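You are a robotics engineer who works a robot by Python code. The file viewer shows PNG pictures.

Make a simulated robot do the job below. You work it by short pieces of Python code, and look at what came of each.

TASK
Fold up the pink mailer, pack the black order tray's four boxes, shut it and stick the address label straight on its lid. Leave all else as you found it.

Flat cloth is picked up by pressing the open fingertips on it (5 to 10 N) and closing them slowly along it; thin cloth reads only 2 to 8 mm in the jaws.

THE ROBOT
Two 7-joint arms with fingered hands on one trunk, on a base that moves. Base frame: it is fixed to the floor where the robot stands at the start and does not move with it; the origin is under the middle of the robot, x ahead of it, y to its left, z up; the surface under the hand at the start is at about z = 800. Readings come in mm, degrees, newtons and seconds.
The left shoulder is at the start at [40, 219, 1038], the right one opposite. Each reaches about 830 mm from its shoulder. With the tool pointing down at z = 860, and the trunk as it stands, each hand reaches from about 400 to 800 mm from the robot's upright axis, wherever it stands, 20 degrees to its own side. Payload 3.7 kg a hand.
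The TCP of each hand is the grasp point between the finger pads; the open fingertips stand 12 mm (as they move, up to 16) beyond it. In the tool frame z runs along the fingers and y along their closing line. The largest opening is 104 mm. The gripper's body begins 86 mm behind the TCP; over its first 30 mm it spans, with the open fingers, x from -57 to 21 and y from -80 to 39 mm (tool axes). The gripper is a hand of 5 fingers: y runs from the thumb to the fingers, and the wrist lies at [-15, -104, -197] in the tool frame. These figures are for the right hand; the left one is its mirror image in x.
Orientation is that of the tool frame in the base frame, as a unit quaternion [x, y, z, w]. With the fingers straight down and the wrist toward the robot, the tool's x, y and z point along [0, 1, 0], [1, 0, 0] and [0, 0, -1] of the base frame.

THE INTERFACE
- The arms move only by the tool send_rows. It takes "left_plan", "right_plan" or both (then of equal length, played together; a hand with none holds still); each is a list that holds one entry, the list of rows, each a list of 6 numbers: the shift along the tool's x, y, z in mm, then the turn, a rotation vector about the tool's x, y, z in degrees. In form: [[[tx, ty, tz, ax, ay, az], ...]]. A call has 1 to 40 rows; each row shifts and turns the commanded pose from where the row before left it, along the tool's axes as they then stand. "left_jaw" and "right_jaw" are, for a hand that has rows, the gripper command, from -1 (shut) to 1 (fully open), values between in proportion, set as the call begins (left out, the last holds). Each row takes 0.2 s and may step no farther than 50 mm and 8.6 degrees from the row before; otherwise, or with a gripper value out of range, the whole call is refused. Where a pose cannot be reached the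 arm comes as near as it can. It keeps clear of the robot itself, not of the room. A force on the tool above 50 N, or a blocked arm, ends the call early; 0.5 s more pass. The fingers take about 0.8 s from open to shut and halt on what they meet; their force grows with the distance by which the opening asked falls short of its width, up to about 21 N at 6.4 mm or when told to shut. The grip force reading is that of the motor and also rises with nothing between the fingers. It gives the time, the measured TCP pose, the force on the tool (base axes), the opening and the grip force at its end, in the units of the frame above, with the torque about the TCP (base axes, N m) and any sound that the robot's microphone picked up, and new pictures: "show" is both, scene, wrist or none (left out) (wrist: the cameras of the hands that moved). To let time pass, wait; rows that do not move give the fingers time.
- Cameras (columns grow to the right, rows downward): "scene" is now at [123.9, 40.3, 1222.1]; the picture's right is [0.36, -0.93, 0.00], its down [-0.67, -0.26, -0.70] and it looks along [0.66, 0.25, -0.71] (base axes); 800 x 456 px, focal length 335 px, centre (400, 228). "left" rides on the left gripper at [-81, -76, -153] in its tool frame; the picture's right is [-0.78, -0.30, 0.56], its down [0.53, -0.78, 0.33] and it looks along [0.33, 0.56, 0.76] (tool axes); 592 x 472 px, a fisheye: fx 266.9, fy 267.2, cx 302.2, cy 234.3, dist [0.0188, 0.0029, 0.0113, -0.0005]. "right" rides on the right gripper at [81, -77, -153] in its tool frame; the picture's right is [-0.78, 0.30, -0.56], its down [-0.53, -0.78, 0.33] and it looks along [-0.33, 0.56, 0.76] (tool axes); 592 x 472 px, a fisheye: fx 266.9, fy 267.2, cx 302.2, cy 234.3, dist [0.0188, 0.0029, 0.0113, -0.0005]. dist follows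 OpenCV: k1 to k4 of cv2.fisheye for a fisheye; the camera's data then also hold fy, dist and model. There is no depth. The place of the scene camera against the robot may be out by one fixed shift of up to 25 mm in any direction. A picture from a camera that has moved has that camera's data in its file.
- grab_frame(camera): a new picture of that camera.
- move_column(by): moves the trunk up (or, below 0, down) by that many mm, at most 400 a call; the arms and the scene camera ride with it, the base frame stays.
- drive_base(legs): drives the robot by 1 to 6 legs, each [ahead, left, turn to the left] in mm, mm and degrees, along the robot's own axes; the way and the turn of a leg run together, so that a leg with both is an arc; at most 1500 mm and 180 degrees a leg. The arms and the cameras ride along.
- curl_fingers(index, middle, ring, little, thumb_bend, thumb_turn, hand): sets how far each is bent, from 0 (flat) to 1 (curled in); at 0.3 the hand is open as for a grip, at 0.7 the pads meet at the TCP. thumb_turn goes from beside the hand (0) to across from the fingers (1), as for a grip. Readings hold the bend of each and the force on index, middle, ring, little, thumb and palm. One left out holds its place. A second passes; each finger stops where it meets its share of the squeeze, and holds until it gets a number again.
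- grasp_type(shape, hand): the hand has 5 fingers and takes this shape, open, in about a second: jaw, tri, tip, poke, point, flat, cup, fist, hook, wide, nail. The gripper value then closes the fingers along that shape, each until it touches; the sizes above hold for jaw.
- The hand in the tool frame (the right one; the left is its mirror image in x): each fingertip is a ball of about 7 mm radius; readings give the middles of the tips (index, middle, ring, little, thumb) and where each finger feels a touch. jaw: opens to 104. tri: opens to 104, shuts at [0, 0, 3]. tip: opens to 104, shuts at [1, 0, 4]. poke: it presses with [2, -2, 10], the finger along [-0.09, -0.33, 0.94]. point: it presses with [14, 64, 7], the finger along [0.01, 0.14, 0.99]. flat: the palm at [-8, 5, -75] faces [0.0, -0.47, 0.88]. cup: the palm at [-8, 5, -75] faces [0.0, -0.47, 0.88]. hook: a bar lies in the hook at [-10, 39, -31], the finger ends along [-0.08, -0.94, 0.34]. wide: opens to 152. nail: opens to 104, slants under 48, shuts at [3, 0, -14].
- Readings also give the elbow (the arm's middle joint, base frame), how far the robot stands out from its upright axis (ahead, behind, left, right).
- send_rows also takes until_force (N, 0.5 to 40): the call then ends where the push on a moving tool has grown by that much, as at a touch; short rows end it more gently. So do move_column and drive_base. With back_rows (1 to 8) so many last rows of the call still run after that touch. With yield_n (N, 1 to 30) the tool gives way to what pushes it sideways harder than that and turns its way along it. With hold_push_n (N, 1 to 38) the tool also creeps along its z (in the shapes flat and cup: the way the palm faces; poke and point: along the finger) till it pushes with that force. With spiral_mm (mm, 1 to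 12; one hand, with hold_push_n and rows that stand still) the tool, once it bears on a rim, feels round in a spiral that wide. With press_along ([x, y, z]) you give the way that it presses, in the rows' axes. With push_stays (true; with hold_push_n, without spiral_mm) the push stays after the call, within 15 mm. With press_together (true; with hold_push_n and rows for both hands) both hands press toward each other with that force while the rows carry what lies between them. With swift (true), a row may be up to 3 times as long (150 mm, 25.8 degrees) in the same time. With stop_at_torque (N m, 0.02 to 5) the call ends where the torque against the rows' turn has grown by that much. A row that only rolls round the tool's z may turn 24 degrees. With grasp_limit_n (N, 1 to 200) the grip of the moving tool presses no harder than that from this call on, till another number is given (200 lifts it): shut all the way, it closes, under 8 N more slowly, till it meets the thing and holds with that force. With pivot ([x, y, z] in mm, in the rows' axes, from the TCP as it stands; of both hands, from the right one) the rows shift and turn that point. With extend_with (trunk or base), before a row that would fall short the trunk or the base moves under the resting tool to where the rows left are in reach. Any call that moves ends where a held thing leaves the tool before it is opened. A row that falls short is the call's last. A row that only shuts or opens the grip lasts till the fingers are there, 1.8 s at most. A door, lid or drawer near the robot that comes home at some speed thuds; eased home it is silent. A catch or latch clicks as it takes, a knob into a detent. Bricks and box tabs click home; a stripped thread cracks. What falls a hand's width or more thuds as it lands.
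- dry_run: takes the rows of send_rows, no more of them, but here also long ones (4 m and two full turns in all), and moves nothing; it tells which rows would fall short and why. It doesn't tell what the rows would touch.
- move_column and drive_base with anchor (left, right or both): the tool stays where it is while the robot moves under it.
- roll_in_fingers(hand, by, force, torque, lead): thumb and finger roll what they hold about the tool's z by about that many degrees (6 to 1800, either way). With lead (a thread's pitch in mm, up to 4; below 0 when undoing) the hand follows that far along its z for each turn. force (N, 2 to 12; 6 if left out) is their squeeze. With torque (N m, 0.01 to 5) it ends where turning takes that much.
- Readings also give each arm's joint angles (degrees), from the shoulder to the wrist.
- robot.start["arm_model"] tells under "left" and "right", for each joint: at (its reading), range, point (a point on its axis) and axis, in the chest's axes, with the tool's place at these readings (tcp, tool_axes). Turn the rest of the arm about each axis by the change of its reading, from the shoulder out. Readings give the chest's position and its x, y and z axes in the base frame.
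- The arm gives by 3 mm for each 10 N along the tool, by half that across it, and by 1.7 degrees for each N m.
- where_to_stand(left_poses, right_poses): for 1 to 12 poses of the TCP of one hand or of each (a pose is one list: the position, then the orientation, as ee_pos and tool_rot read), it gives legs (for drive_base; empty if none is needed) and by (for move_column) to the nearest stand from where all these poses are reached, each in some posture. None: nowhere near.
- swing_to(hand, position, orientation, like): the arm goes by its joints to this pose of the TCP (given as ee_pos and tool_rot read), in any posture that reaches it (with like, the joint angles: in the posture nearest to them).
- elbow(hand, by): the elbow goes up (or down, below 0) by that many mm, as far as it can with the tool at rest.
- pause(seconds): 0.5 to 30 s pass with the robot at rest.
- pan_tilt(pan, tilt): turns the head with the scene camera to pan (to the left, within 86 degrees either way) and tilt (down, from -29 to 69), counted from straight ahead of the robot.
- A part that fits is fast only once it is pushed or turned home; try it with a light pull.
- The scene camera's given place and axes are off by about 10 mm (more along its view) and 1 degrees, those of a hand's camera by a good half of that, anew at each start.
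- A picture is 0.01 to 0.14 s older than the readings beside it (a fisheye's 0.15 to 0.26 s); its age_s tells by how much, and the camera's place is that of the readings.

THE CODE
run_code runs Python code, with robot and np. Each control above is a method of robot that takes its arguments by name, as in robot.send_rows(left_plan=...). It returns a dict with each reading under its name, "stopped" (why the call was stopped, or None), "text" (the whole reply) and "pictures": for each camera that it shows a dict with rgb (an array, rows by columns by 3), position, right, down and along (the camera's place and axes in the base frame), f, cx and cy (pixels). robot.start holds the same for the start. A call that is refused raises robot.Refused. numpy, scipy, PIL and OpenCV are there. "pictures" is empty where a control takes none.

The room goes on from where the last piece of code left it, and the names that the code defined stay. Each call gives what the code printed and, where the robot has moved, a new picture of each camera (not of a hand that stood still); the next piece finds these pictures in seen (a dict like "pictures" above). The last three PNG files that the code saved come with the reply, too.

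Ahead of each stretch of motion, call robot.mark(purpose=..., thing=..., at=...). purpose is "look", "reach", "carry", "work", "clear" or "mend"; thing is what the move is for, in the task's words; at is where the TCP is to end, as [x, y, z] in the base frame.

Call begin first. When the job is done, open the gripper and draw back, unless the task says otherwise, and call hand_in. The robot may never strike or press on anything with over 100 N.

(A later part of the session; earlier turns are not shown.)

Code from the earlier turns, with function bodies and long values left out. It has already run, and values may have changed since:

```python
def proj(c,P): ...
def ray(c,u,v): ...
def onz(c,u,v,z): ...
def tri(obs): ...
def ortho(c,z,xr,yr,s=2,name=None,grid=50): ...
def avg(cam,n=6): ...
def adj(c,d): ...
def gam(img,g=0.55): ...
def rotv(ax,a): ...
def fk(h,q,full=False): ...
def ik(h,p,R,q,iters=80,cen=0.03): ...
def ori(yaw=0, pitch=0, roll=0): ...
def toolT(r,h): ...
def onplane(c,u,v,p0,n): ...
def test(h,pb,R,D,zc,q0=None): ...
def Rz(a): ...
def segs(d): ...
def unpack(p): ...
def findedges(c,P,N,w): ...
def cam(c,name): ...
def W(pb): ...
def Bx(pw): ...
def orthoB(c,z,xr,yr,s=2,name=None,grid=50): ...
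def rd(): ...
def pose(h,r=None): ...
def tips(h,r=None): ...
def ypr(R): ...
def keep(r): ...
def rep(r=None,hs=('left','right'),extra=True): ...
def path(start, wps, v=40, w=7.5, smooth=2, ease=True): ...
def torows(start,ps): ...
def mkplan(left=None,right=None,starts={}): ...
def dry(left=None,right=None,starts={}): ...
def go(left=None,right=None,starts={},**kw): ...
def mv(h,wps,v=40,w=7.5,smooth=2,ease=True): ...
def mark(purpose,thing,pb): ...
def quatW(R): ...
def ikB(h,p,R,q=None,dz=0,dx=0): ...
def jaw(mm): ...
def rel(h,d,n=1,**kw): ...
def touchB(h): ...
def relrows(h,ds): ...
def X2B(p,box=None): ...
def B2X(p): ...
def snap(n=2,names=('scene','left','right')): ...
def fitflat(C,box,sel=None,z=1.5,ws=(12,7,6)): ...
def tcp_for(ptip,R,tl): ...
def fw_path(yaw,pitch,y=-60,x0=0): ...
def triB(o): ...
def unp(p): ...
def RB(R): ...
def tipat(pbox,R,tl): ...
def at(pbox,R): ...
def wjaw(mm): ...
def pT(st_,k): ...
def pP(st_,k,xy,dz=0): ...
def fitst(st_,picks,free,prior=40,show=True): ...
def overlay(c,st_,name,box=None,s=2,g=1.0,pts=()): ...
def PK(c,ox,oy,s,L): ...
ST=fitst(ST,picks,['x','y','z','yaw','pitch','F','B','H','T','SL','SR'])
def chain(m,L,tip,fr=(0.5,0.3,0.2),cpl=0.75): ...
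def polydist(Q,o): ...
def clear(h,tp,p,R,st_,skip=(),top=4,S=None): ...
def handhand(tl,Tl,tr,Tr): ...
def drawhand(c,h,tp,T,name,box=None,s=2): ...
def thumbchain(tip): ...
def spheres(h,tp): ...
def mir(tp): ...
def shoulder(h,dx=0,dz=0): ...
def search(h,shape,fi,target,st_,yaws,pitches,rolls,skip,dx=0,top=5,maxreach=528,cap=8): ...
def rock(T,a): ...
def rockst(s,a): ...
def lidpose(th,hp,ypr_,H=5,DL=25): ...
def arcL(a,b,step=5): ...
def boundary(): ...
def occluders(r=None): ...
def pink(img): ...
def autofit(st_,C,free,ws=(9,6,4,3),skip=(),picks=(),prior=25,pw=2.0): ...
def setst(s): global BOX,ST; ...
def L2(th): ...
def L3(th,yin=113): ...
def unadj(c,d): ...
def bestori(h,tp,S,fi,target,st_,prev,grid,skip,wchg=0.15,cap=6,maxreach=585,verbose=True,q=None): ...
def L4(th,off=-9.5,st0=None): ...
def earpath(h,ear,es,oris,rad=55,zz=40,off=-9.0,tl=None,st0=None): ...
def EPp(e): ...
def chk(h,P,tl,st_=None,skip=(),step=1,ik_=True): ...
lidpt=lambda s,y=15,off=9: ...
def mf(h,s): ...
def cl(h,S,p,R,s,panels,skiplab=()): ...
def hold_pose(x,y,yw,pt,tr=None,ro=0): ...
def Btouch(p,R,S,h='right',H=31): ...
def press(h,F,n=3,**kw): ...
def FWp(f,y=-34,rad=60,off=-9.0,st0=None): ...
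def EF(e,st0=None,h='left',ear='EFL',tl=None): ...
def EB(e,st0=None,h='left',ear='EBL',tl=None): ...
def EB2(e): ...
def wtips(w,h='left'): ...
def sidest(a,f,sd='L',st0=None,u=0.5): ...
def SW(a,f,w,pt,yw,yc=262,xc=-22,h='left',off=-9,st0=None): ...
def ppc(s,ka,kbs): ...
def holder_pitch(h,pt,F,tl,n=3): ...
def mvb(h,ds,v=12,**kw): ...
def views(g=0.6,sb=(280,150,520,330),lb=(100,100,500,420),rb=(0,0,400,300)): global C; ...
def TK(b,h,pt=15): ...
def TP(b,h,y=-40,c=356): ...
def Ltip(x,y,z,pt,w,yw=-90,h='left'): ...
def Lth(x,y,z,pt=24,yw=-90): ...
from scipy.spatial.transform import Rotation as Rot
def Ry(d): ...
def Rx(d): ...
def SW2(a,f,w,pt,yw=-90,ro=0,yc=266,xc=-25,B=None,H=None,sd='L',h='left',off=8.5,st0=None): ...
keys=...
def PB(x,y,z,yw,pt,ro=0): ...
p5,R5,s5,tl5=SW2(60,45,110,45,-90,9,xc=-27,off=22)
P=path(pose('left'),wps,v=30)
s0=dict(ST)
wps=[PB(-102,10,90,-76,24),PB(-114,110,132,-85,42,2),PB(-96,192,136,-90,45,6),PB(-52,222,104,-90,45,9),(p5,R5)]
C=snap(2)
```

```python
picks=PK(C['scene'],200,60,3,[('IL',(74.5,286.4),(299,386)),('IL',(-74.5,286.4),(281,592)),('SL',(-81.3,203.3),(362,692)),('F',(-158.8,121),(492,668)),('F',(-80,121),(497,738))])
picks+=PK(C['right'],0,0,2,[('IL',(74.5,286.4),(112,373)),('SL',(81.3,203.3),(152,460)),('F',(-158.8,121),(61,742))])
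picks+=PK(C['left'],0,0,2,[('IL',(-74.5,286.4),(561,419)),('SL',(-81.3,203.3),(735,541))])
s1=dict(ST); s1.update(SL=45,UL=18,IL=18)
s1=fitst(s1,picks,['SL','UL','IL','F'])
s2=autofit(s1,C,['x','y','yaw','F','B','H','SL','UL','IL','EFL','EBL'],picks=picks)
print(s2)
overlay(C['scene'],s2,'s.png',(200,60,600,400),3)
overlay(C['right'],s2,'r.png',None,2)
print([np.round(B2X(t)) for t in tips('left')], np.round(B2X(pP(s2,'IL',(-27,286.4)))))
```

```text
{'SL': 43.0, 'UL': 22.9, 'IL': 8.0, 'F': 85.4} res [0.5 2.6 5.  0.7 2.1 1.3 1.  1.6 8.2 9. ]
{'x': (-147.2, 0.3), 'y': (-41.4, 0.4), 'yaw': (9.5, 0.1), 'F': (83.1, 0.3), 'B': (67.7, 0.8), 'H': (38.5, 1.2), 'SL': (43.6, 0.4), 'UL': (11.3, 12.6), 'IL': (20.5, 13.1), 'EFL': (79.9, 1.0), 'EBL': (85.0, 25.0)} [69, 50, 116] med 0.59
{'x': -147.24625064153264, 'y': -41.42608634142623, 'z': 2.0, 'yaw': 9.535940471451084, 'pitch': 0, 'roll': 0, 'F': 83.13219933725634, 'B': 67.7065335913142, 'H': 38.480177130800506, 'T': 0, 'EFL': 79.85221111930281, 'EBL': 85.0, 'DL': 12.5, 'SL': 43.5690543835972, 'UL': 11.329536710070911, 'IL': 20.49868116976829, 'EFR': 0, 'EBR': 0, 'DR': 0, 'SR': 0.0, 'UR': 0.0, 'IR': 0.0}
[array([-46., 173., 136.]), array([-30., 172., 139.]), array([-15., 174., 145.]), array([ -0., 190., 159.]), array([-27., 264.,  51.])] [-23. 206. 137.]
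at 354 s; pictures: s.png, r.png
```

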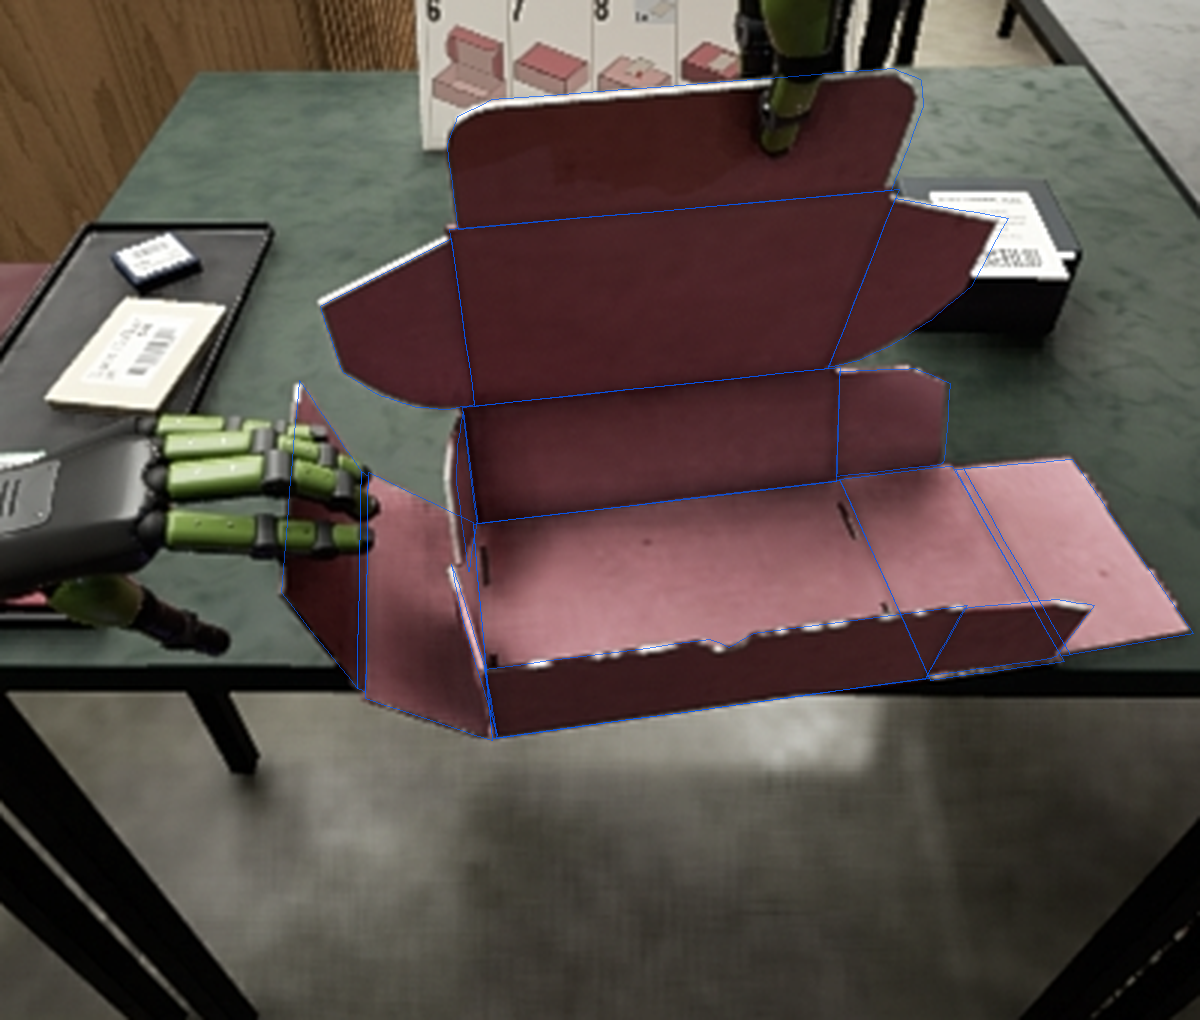

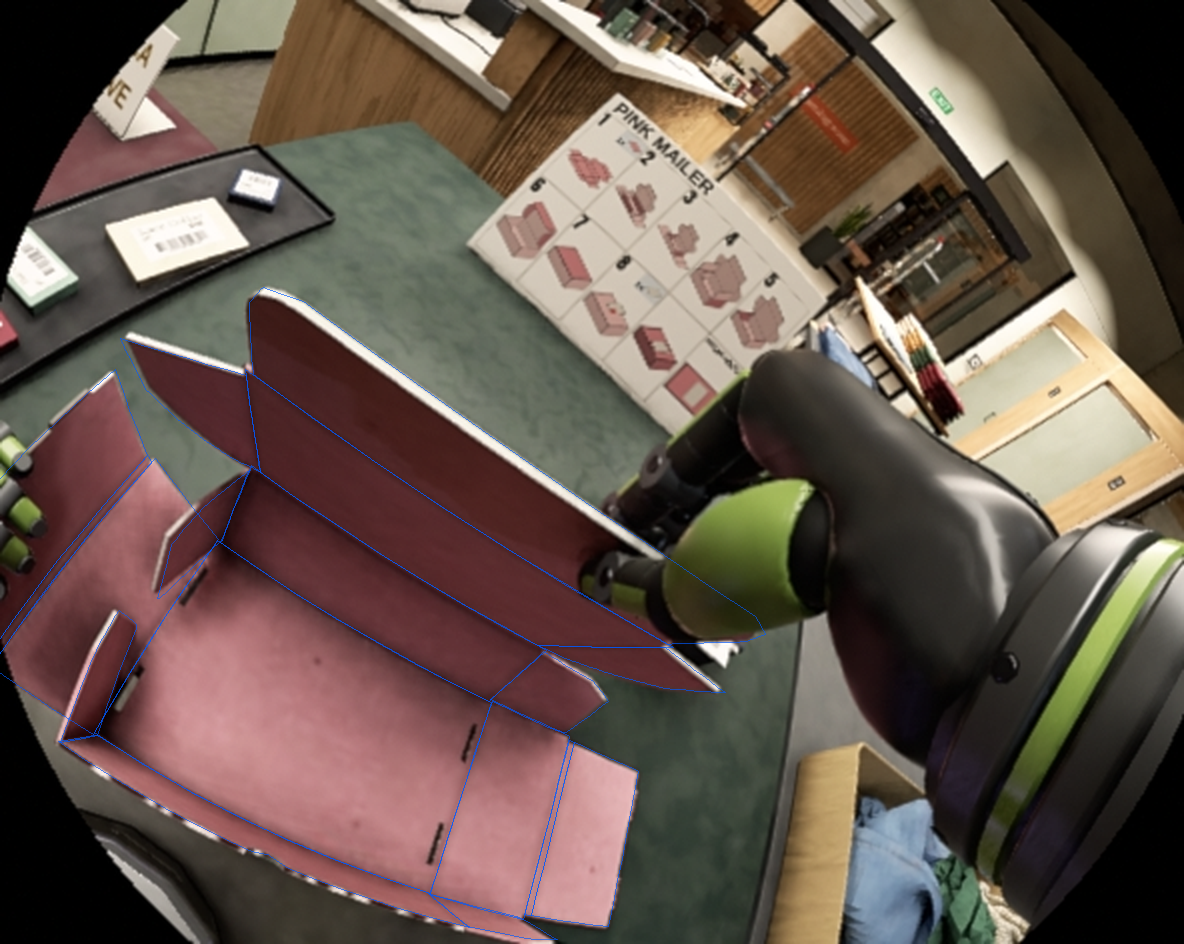

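```python
s2['UL']=s2['IL']=16; s2['EBL']=79
setst(s2)
pR0,RR0=pose('right')
b0,h0=ST['B'],ST['H']
print(np.round(B2X(pR0),1), np.round(B2X(TP(b0,h0)[0]),1))
def RP(b,h):
    d=TP(b,h)[0]-TP(b0,h0)[0]
    dl=(b+h)-(b0+h0)
    return (pR0+d, ori(11.3-1.0,10.8+dl,0))
for b,h in [(72,38),(78,39),(82,40),(85,40)]:
    p,R=RP(b,h); print(b,h,np.round(p),ikB('right',p,R)[1])
def K(a,f,w,pt,B=None,H=None,**kw):
    kw.setdefault('xc',-27); kw.setdefault('ro',9)
    return SW2(a,f,w,pt,-90,B=B,H=H,**kw)
k0=K(43.6,32,110,45,off=16,yc=264)
print(np.round(B2X(k0[0])))
wps=[PB(-31,240,106,-90,45,9),PB(-31,272,100,-90,45,9),k0[:2]]
P1=path(pose('left'),wps,v=22)
r=chk('left',P1,wtips(110),ST)
ks=[K(43.6,32,110,45,yc=264),K(52,40,110,45,yc=264),K(60,49,110,44,yc=264),K(67,56,110,43,yc=265),K(72,62,110,42,72,38,yc=266)]
for k in ks: print(np.round(B2X(k[0])), clear('left',k[3],k[0],k[1],k[2],top=3), ikB('left',k[0],k[1])[1][:18])
```

```text
[ 56.3 -38.8 269.4] [ 54.6 -40.  268.3]
72 38 [-103.  -73.  267.] e   0 a  0 mar  37 q[104.  36. -86. 107.  58. -74.  65.] elb[-356. -384.  383.] wr[-249. -115.  432.]
78 39 [-133.  -78.  260.] e   0 a  0 mar  24 q[101.  41. -86. 120.  48. -76.  74.] elb[-369. -406.  370.] wr[-298. -124.  405.]
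82 40 [-154.  -82.  252.] e   0 a  0 mar  16 q[ 99.  44. -86. 128.  39. -78.  79.] elb[-376. -418.  357.] wr[-330. -129.  382.]
85 40 [-167.  -84.  247.] e   0 a  0 mar  12 q[ 96.  45. -86. 132.  34. -80.  82.] elb[-379. -424.  347.] wr[-349. -133.  367.]
[-31. 258.  67.]
0 [-219.  174.   99.] [(8.5, 'IL', 'i2'), (50.6, 'table', 't3')] e   0 a  0 mar  39 q[ 16.  36.  -2.  99. 113. -76. -75.] e
1 [-219.  192.  104.] [(4.2, 'IL', 'i3'), (55.4, 'table', 't3')] e   0 a  0 mar  35 q[ 16.  35.   0.  97. 114. -80. -75.] e
2 [-221.  210.  102.] [(5.9, 'IL', 'i3'), (54.4, 'table', 't3')] e   0 a  0 mar  33 q[ 16.  37.   2.  95. 116. -82. -77.] e
3 [-222.  218.   93.] [(11.1, 'IL', 'm3'), (46.2, 'table', 't3')] e   0 a  0 mar  32 q[ 15.  37.   3.  93. 116. -83. -79.] e
4 [-221.  212.   76.] [(8.6, 'IL', 'm3'), (30.8, 'table', 't3')] e   0 a  0 mar  33 q[ 14.  36.   2.  92. 115. -82. -81.] e
5 [-221.  208.   67.] [(7.3, 'IL', 'm3'), (23.5, 'table', 't3')] e   0 a  0 mar  33 q[ 14.  35.   1.  91. 115. -82. -82.] e
[-31. 251.  69.] [(-0.1, 'IL', 'm3'), (24.1, 'table', 't3'), (46.0, 'UL', 'i3')] e   0 a  0 mar  35
[-31. 226.  81.] [(-0.1, 'IL', 'm3'), (32.7, 'table', 't3'), (45.8, 'UL', 'i3')] e   0 a  0 mar  38
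[-31. 200.  88.] [(-0.1, 'IL', 'i3'), (38.7, 'table', 't3'), (45.8, 'UL', 'i3')] e   0 a  0 mar  42
[-31. 178.  90.] [(-0.1, 'IL', 'i3'), (41.0, 'table', 't3'), (42.9, 'EFL', 'i3')] e   0 a  0 mar  44
[-31. 162.  89.] [(-0.1, 'IL', 'i3'), (39.7, 'DL', 'palm'), (40.3, 'table', 't3')] e   0 a  0 mar  44
at 354 s; pictures: none, as the robot has not moved
```

```python
mark('reach','left side wall of the pink mailer',k0[0])
wps=[PB(-31,238,110,-90,45,9),PB(-31,274,106,-90,45,9),PB(-31,270,78,-90,45,9),k0[:2]]
r=go(left=path(pose('left'),wps,v=24))
mark('work','raise the left side wall',ks[-1][0])
PL=path(k0[:2],[k[:2] for k in ks],v=9)
n=len(PL)
PRr=path((pR0,RR0),[RP(71,38.5)],v=4)
print(n,len(PRr))
PRr=[(pR0,RR0)]*(n-len(PRr))+PRr
r=go(left=PL,right=PRr,starts={'left':k0[:2]})
rep()
C=snap(2)
s0=ks[-1][2]
overlay(C['scene'],s0,'s.png',(200,60,600,400),3)
overlay(C['left'],s0,'l.png',None,2)
overlay(C['right'],s0,'r.png',None,2)
```

```text
13 5
t 359.0 stopped: None {'left_touch': [None, [6.8, 65.3, 8.7], None, None, None], 'right_touch': [[5.8, -0.7, 5.5], [-11.9, -1.5, 3.3], [-27.0, -1.0, 1.4], [-42.6, -2.5, -12.3], [0.2, -3.2, 3.2]]}
 L p[-202.6  112.    88.8] ypr[-80.6  42.3   8.9] F[-0.1  0.3  0.6] w109.9 ff[0.1, 0.5, 0.0, 0.0, 0.0, 0.0] q[29, 47, -33, 100, 123, -53, -78]
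    idx [-206.3   63.6  128.1] mid [-190.3   65.4  130.7] thumb [-204.2  160.3   47. ]
 R p[-99.8 -72.5 267.9] ypr[10.  14.3  0. ] F[0.4 0.2 1. ] w0.3 ff[7.0, 1.6, 3.0, 0.6, 12.2, 0.0] q[117, 35, -102, 106, 65, -64, 71]
    idx [-95.4 -65.1 263.8] mid [-92.3 -82.8 267.7] thumb [-107.9  -74.3  262.3]
at 359 s; pictures: scene, right, left, s.png, l.png, r.png
```

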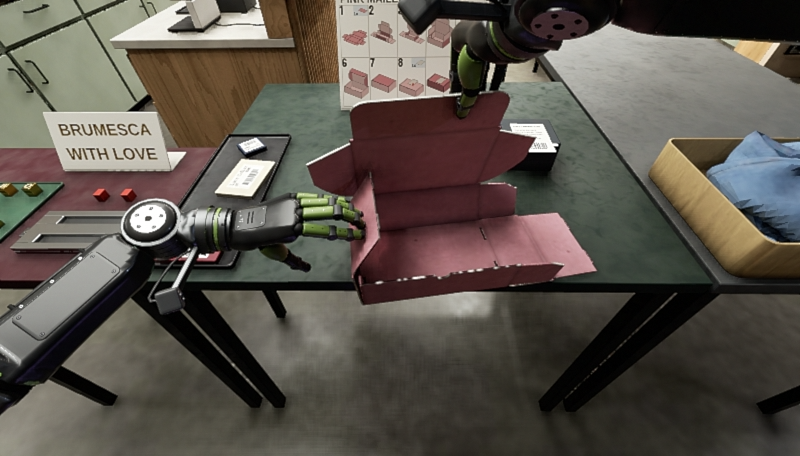

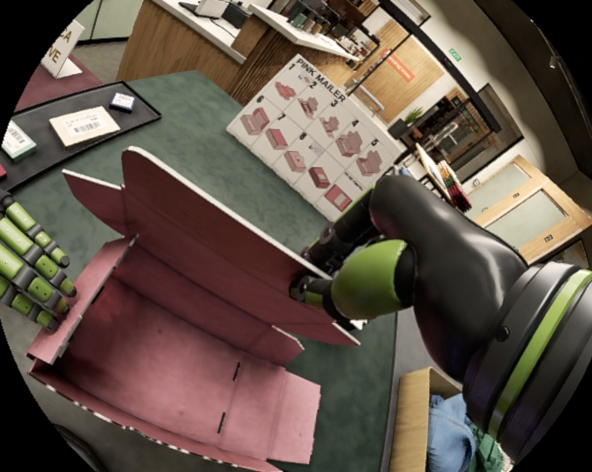

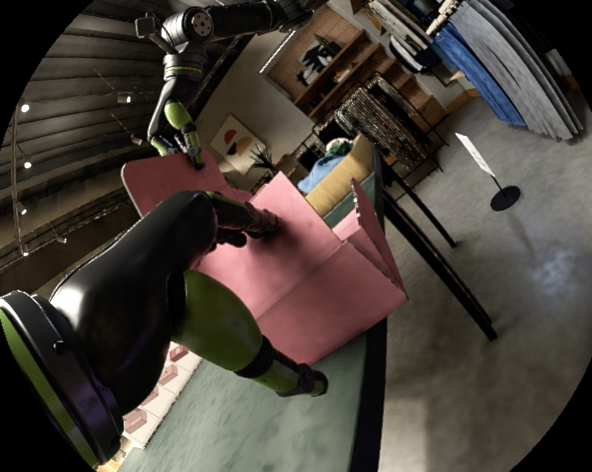

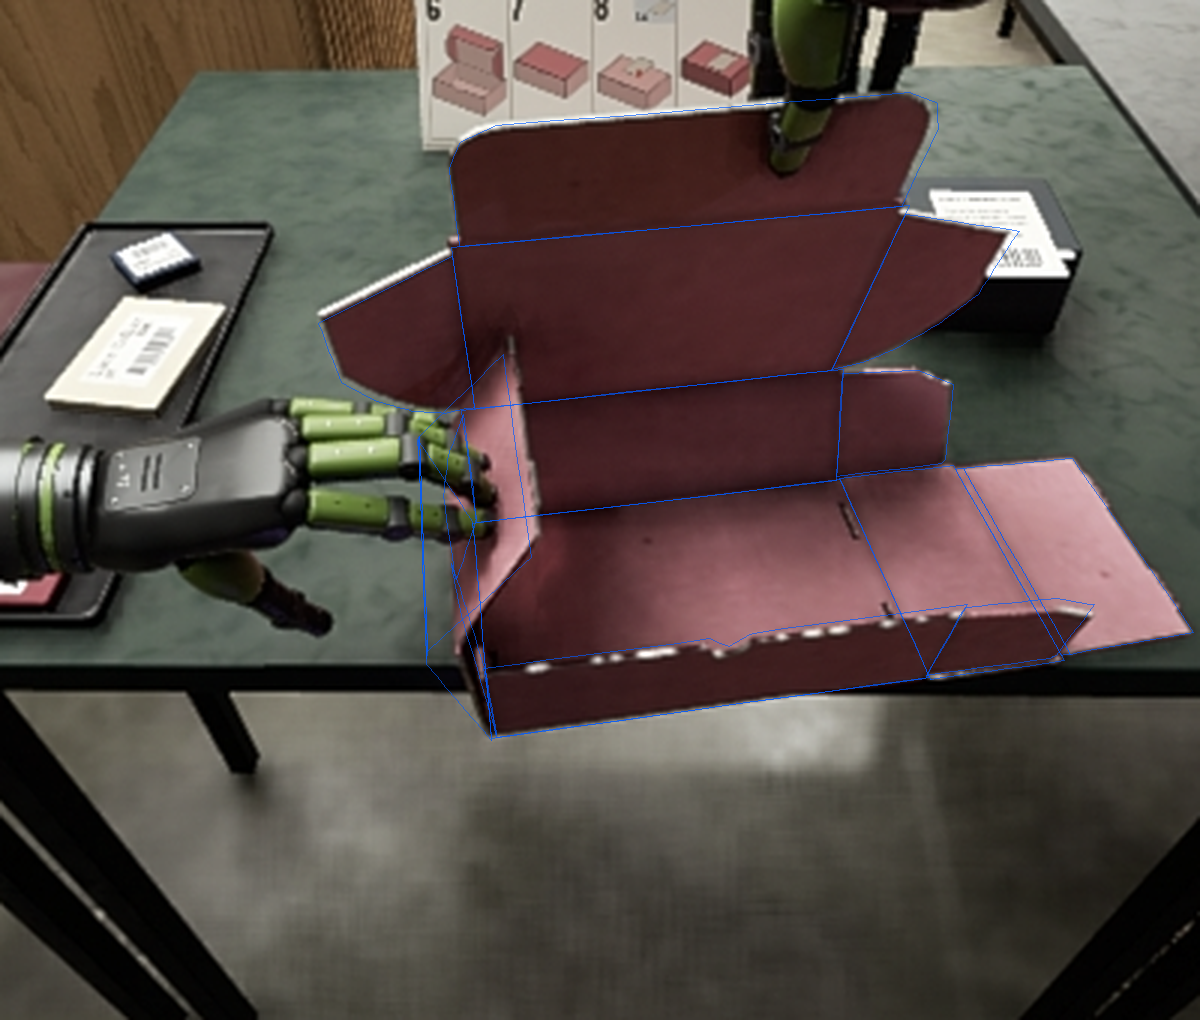

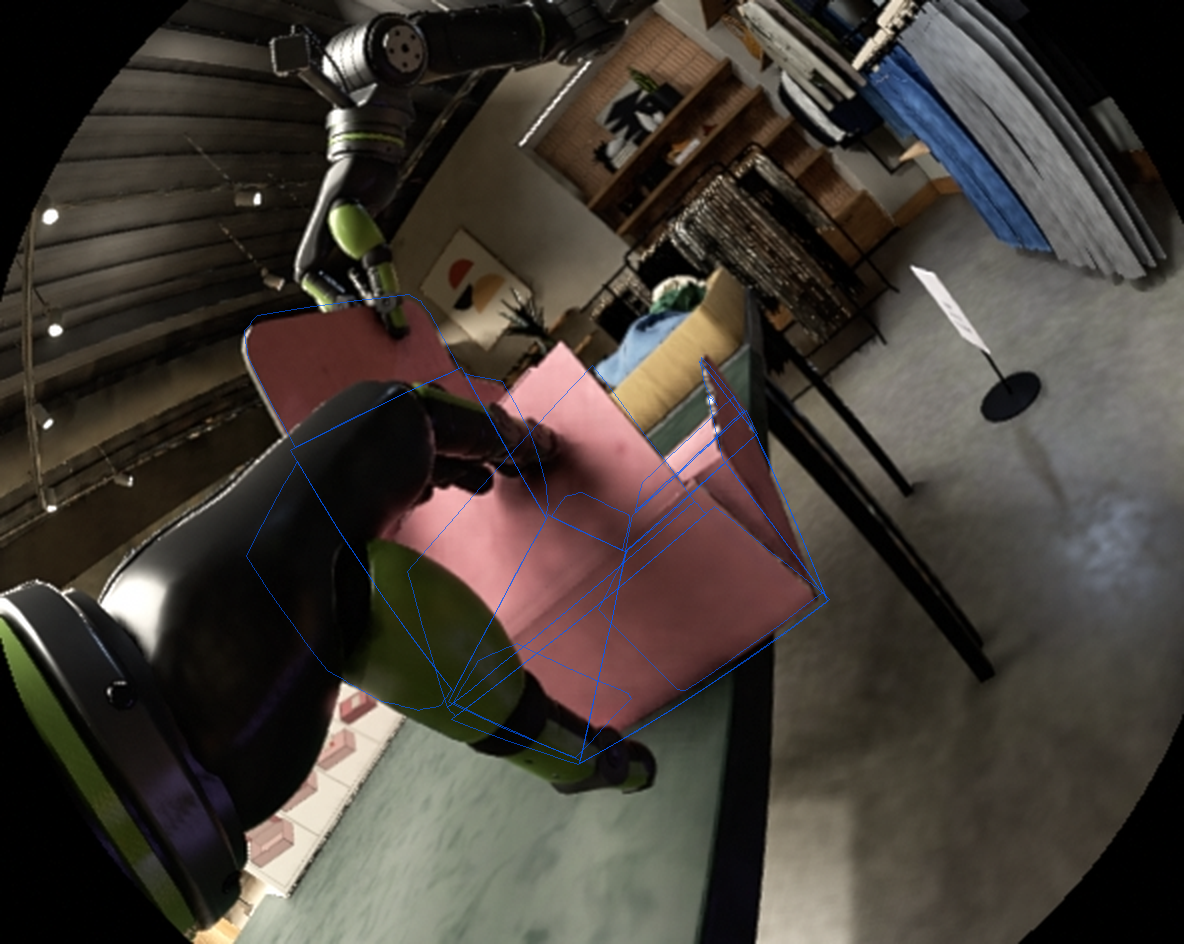

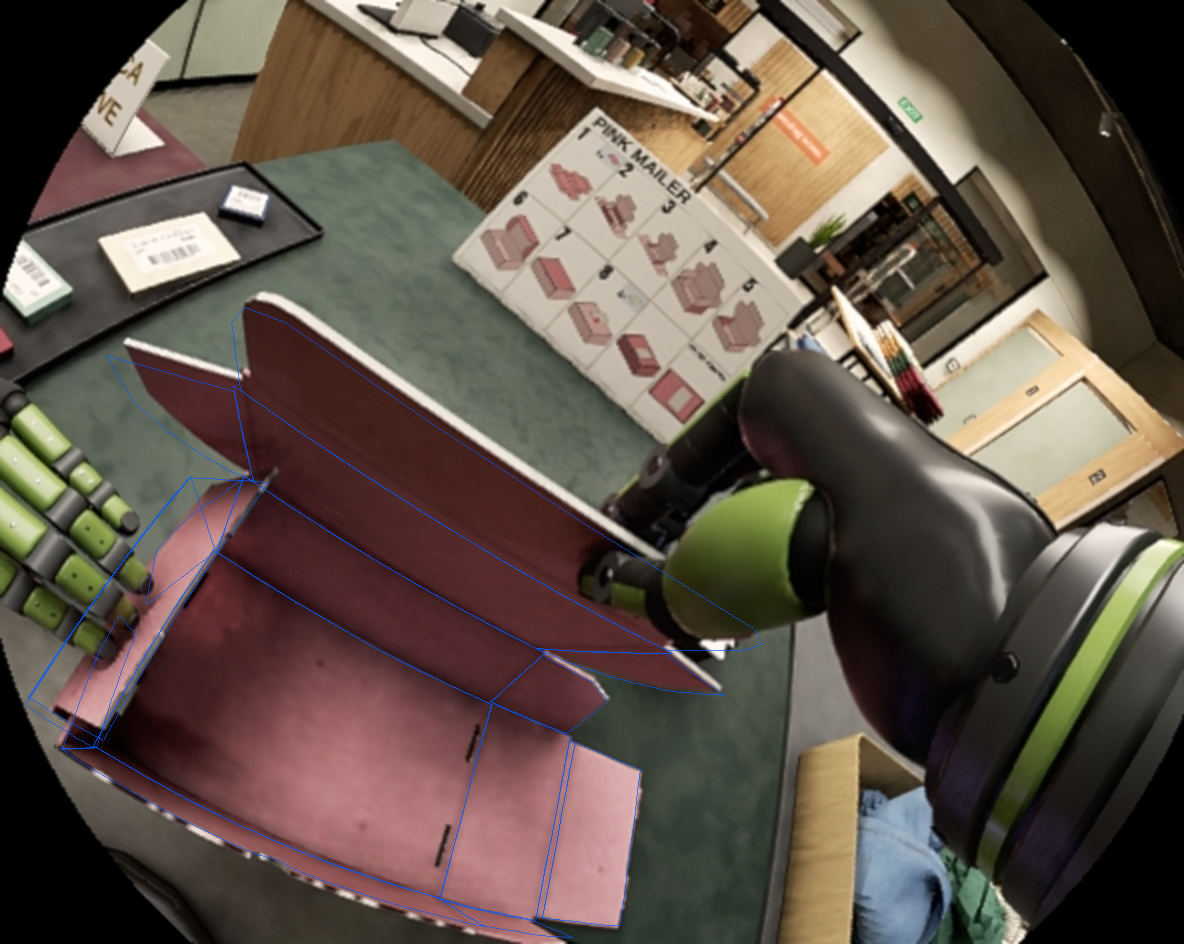

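```python
picks=PK(C['scene'],200,60,3,[('IL',(74.5,286.4),(511,340)),('IL',(-74.5,286.4),(539,533)),('SL',(-81.3,203.3),(456,650)),('F',(-158.8,121),(487,672)),('F',(-80,121),(494,736))])
picks+=PK(C['right'],0,0,2,[('IL',(74.5,286.4),(273,470)),('IL',(-74.5,286.4),(102,728)),('SL',(-81.3,203.3),(53,711)),('F',(-158.8,121),(61,745))])
s1=dict(ST); s1.update(SL=82,UL=22,IL=22,B=71)
s1=fitst(s1,picks,['SL','UL','IL','F'])
s2=autofit(s1,C,['x','y','yaw','F','B','H','SL','UL','IL'],picks=picks,skip=('EFL','EBL'))
overlay(C['scene'],s2,'s.png',(280,130,480,330),5)
overlay(C['right'],s2,'r.png',(0,150,320,472),3)
overlay(C['left'],s2,'l.png',(200,130,440,400),4)
print([np.round(B2X(t)) for t in tips('left')], np.round(B2X(pP(s2,'IL',(-27,286.4)))))
```

```text
{'SL': 83.1, 'UL': 18.6, 'IL': 19.9, 'F': 83.9} res [2.9 2.1 2.3 2.1 1.  1.5 5.5 5.5 1. ]
{'x': (-145.5, 0.3), 'y': (-41.9, 0.5), 'yaw': (9.0, 0.1), 'F': (81.2, 0.4), 'B': (69.8, 0.8), 'H': (39.8, 1.1), 'SL': (83.8, 1.0), 'UL': (17.0, 16.5), 'IL': (19.4, 17.6)} [46, 23, 87] med 0.52
[array([-41., 113., 128.]), array([-25., 112., 131.]), array([-10., 115., 138.]), array([  5., 129., 152.]), array([-23., 208.,  47.])] [-25.  92. 154.]
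at 359 s; pictures: s.png, r.png, l.png
```

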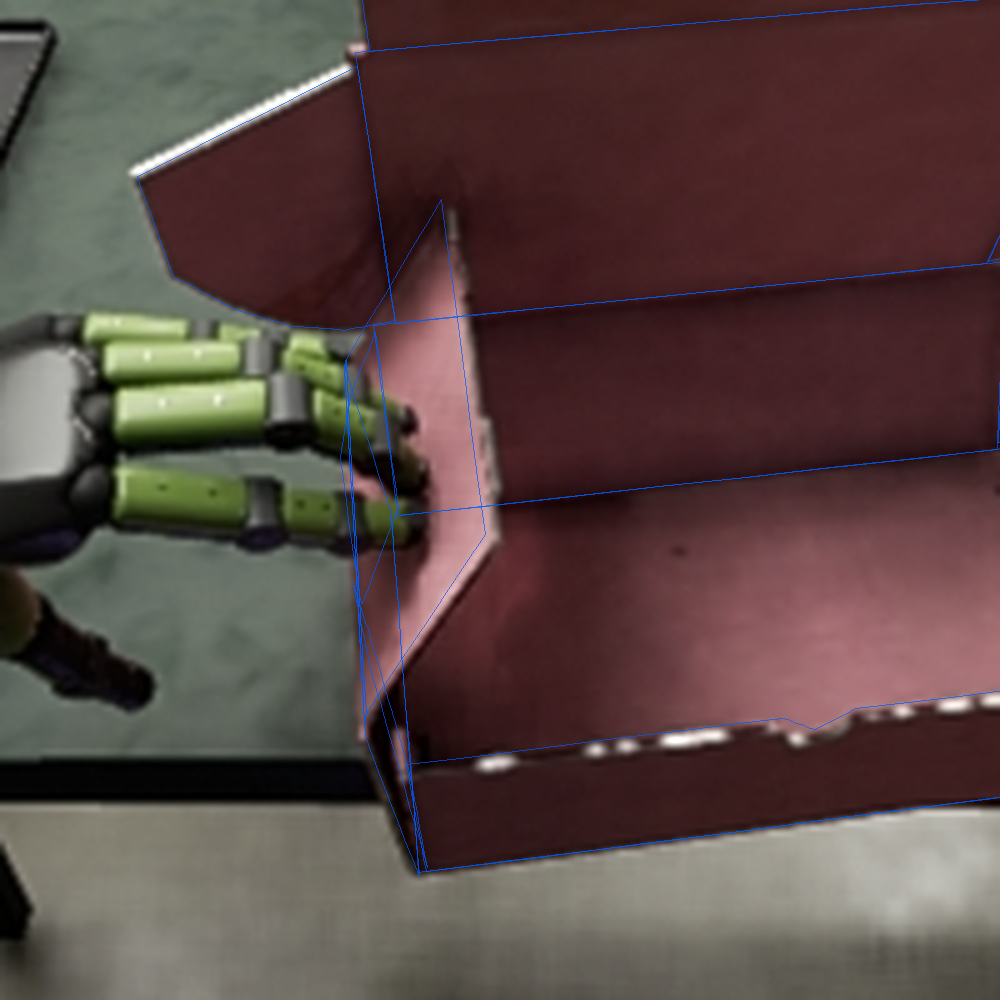

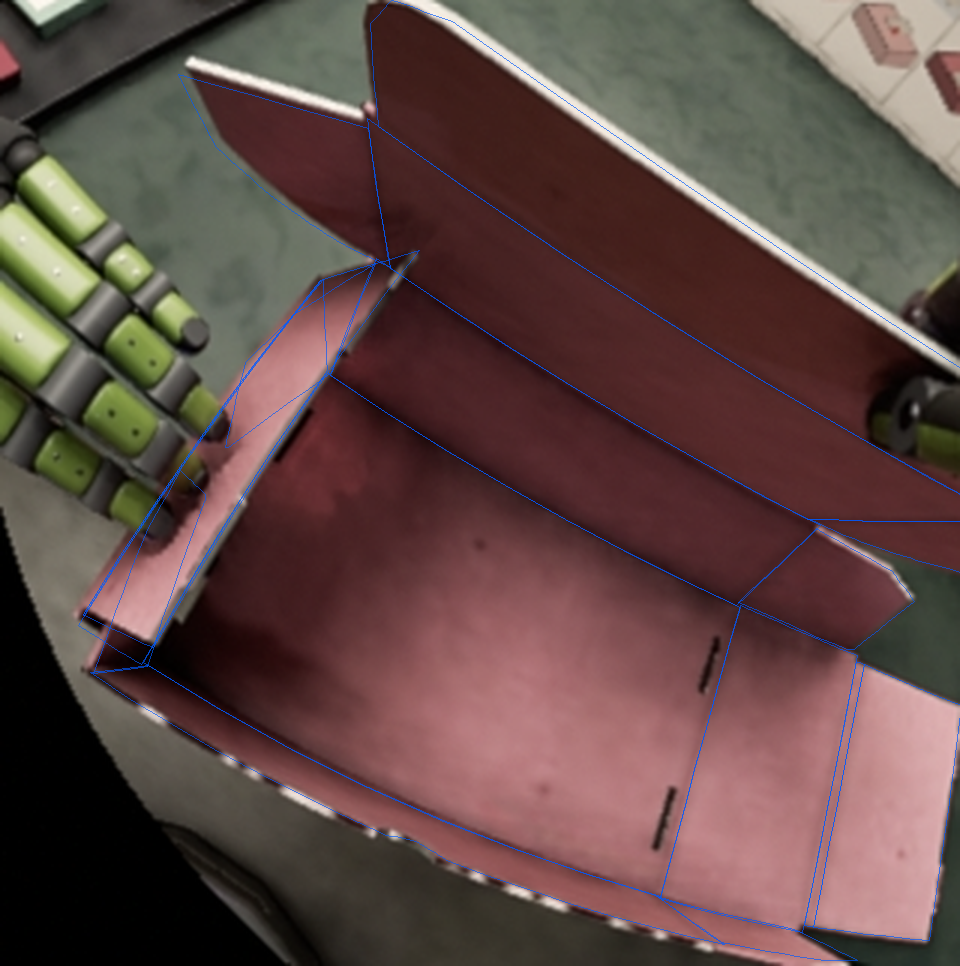

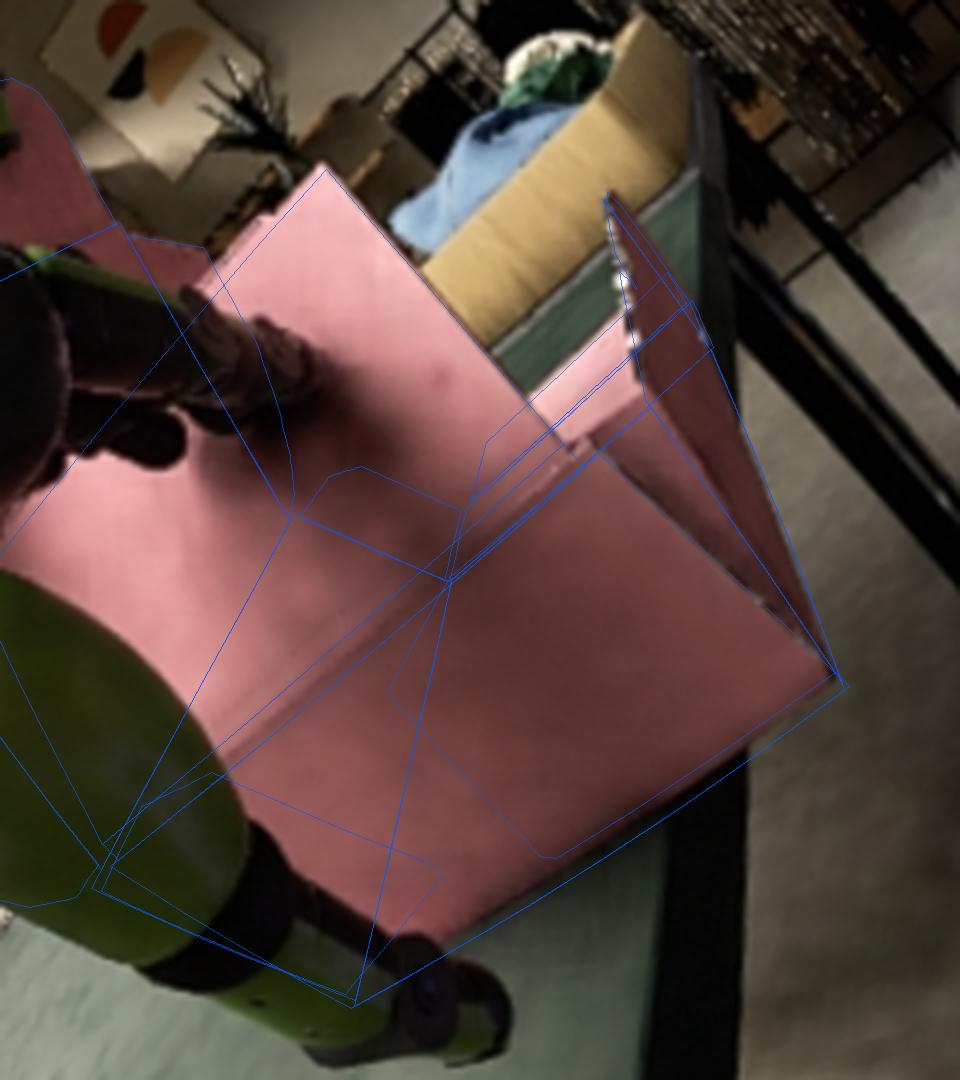

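```python
s2['UL']=s2['IL']=18.5
setst(s2)
pR0,RR0=pose('right'); b0,h0=ST['B'],ST['H']
def RP(b,h):
    d=TP(b,h)[0]-TP(b0,h0)[0]
    dl=(b+h)-(b0+h0)
    return (pR0+d, ori(9.5,14.3+dl,0))
kk=[(86,42,110,42,70,40,268),(88,52,110,40,71,40,270),(89,62,110,38,74,40,268),(90,70,110,36,78,40,266),(90,78,110,34,82,40,264)]
ks=[K(a,f,w,pt,B,H,yc=yc) for a,f,w,pt,B,H,yc in kk]
for k,q in zip(ks,kk):
    c=B2X(pP(k[2],'IL',(74.5,286.4))); hg=B2X(pP(k[2],'H',(159.3,0))); lam=np.radians(q[4]+q[5]-90)
    gap=(hg[0]-c[0])*np.cos(lam)-(c[2]-hg[2])*np.sin(lam)
    print(np.round(B2X(k[0])), 'lidgap',round(gap,1), clear('left',k[3],k[0],k[1],k[2],top=3), ikB('left',k[0],k[1])[1][:18])
def interp(P0,P1,n):
    from scipy.spatial.transform import Slerp
    sl=Slerp([0,1],Rot.from_matrix([P0[1],P1[1]]))
    return [(P0[0]+(P1[0]-P0[0])*t, sl(t).as_matrix()) for t in np.arange(1,n+1)/n]
def chain(P0,Ps,ns):
    out=[]
    for P,n in zip(Ps,ns):
        out+=interp(P0,P,n); P0=P
    return out
PL=chain(pose('left'),[k[:2] for k in ks],[2,2,2,2,3])
PRr=chain((pR0,RR0),[RP(q[4],q[5]) for q in kk],[2,2,2,2,3])
print([np.round(p[0]) for p in PRr[-5:]])
```

```text
[-31. 146.  97.] lidgap 6.2 [(-0.1, 'IL', 'i3'), (37.9, 'DL', 'palm'), (48.1, 'table', 't3')] e   0 a  0 mar  44
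[-32. 132.  93.] lidgap 7.8 [(-0.1, 'IL', 'i3'), (35.3, 'DL', 'palm'), (45.7, 'table', 't3')] e   0 a  0 mar  43
[-32. 125.  86.] lidgap 6.3 [(-0.1, 'IL', 'i3'), (28.4, 'DL', 'palm'), (39.6, 'table', 't3')] e   0 a  0 mar  43
[-32. 122.  79.] lidgap 3.7 [(-0.1, 'IL', 'i3'), (18.2, 'DL', 'palm'), (34.6, 'table', 't3')] e   0 a  0 mar  43
[-33. 121.  73.] lidgap 2.5 [(-0.1, 'IL', 'i3'), (8.0, 'DL', 'palm'), (30.3, 'table', 't3')] e   0 a  0 mar  42
[array([-128.,  -77.,  262.]), array([-137.,  -78.,  259.]), array([-143.,  -79.,  257.]), array([-148.,  -80.,  255.]), array([-154.,  -81.,  253.])]
at 359 s; pictures: none, as the robot has not moved
```

```python
kk=[(86,42,110,42,70,40,268),(88,52,110,40,70.5,40,270),(89,62,110,38,73,40,268)]
ks=[K(a,f,w,pt,B,H,yc=yc) for a,f,w,pt,B,H,yc in kk]
PL=chain(pose('left'),[k[:2] for k in ks],[2,2,3])
PRr=chain((pR0,RR0),[RP(q[4],q[5]) for q in kk],[2,2,3])
mark('work','roll the left inner wall over',ks[-1][0])
r=go(left=PL,right=PRr)
rep()
C=snap(2)
s0=ks[-1][2]
def show(st,C=None,sb=(280,130,480,330),rb=(0,150,320,472),lb=(200,130,440,400)):
    C=C or globals()['C']
    overlay(C['scene'],st,'s.png',sb,1000/(sb[2]-sb[0]))
    overlay(C['right'],st,'r.png',rb,960/(rb[2]-rb[0]))
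    overlay(C['left'],st,'l.png',lb,960/(lb[2]-lb[0]))
show(s0)
```

```text
t 360.8 stopped: None {'left_touch': [None, [7.2, 66.5, 9.0], None, None, None], 'right_touch': [[5.9, 0.2, 5.9], [-11.2, -0.6, 3.5], [-27.5, -0.9, 1.1], [-42.4, -2.6, -12.3], [0.0, -3.5, 3.3]]}
 L p[-198.    76.4   87. ] ypr[-80.8  38.3   9. ] F[-0.9  0.3  0.4] w116.2 ff[0.1, 0.7, 0.1, 0.1, 0.0, 0.1] q[34, 44, -39, 102, 114, -49, -70]
    idx [-204.1   24.   130.9] mid [-184.5   27.1  126.3] thumb [-200.4  127.5   48.7]
 R p[-115.6  -76.4  264.1] ypr[ 9.7 17.7  0. ] F[-0.5 -0.1  2.2] w0.3 ff[7.3, 1.2, 2.9, 0.5, 11.5, 0.0] q[118, 37, -104, 112, 59, -64, 77]
    idx [-111.   -69.1  260.4] mid [-107.   -86.4  263. ] thumb [-123.3  -78.2  258. ]
at 361 s; pictures: scene, right, left, s.png, r.png, l.png
```

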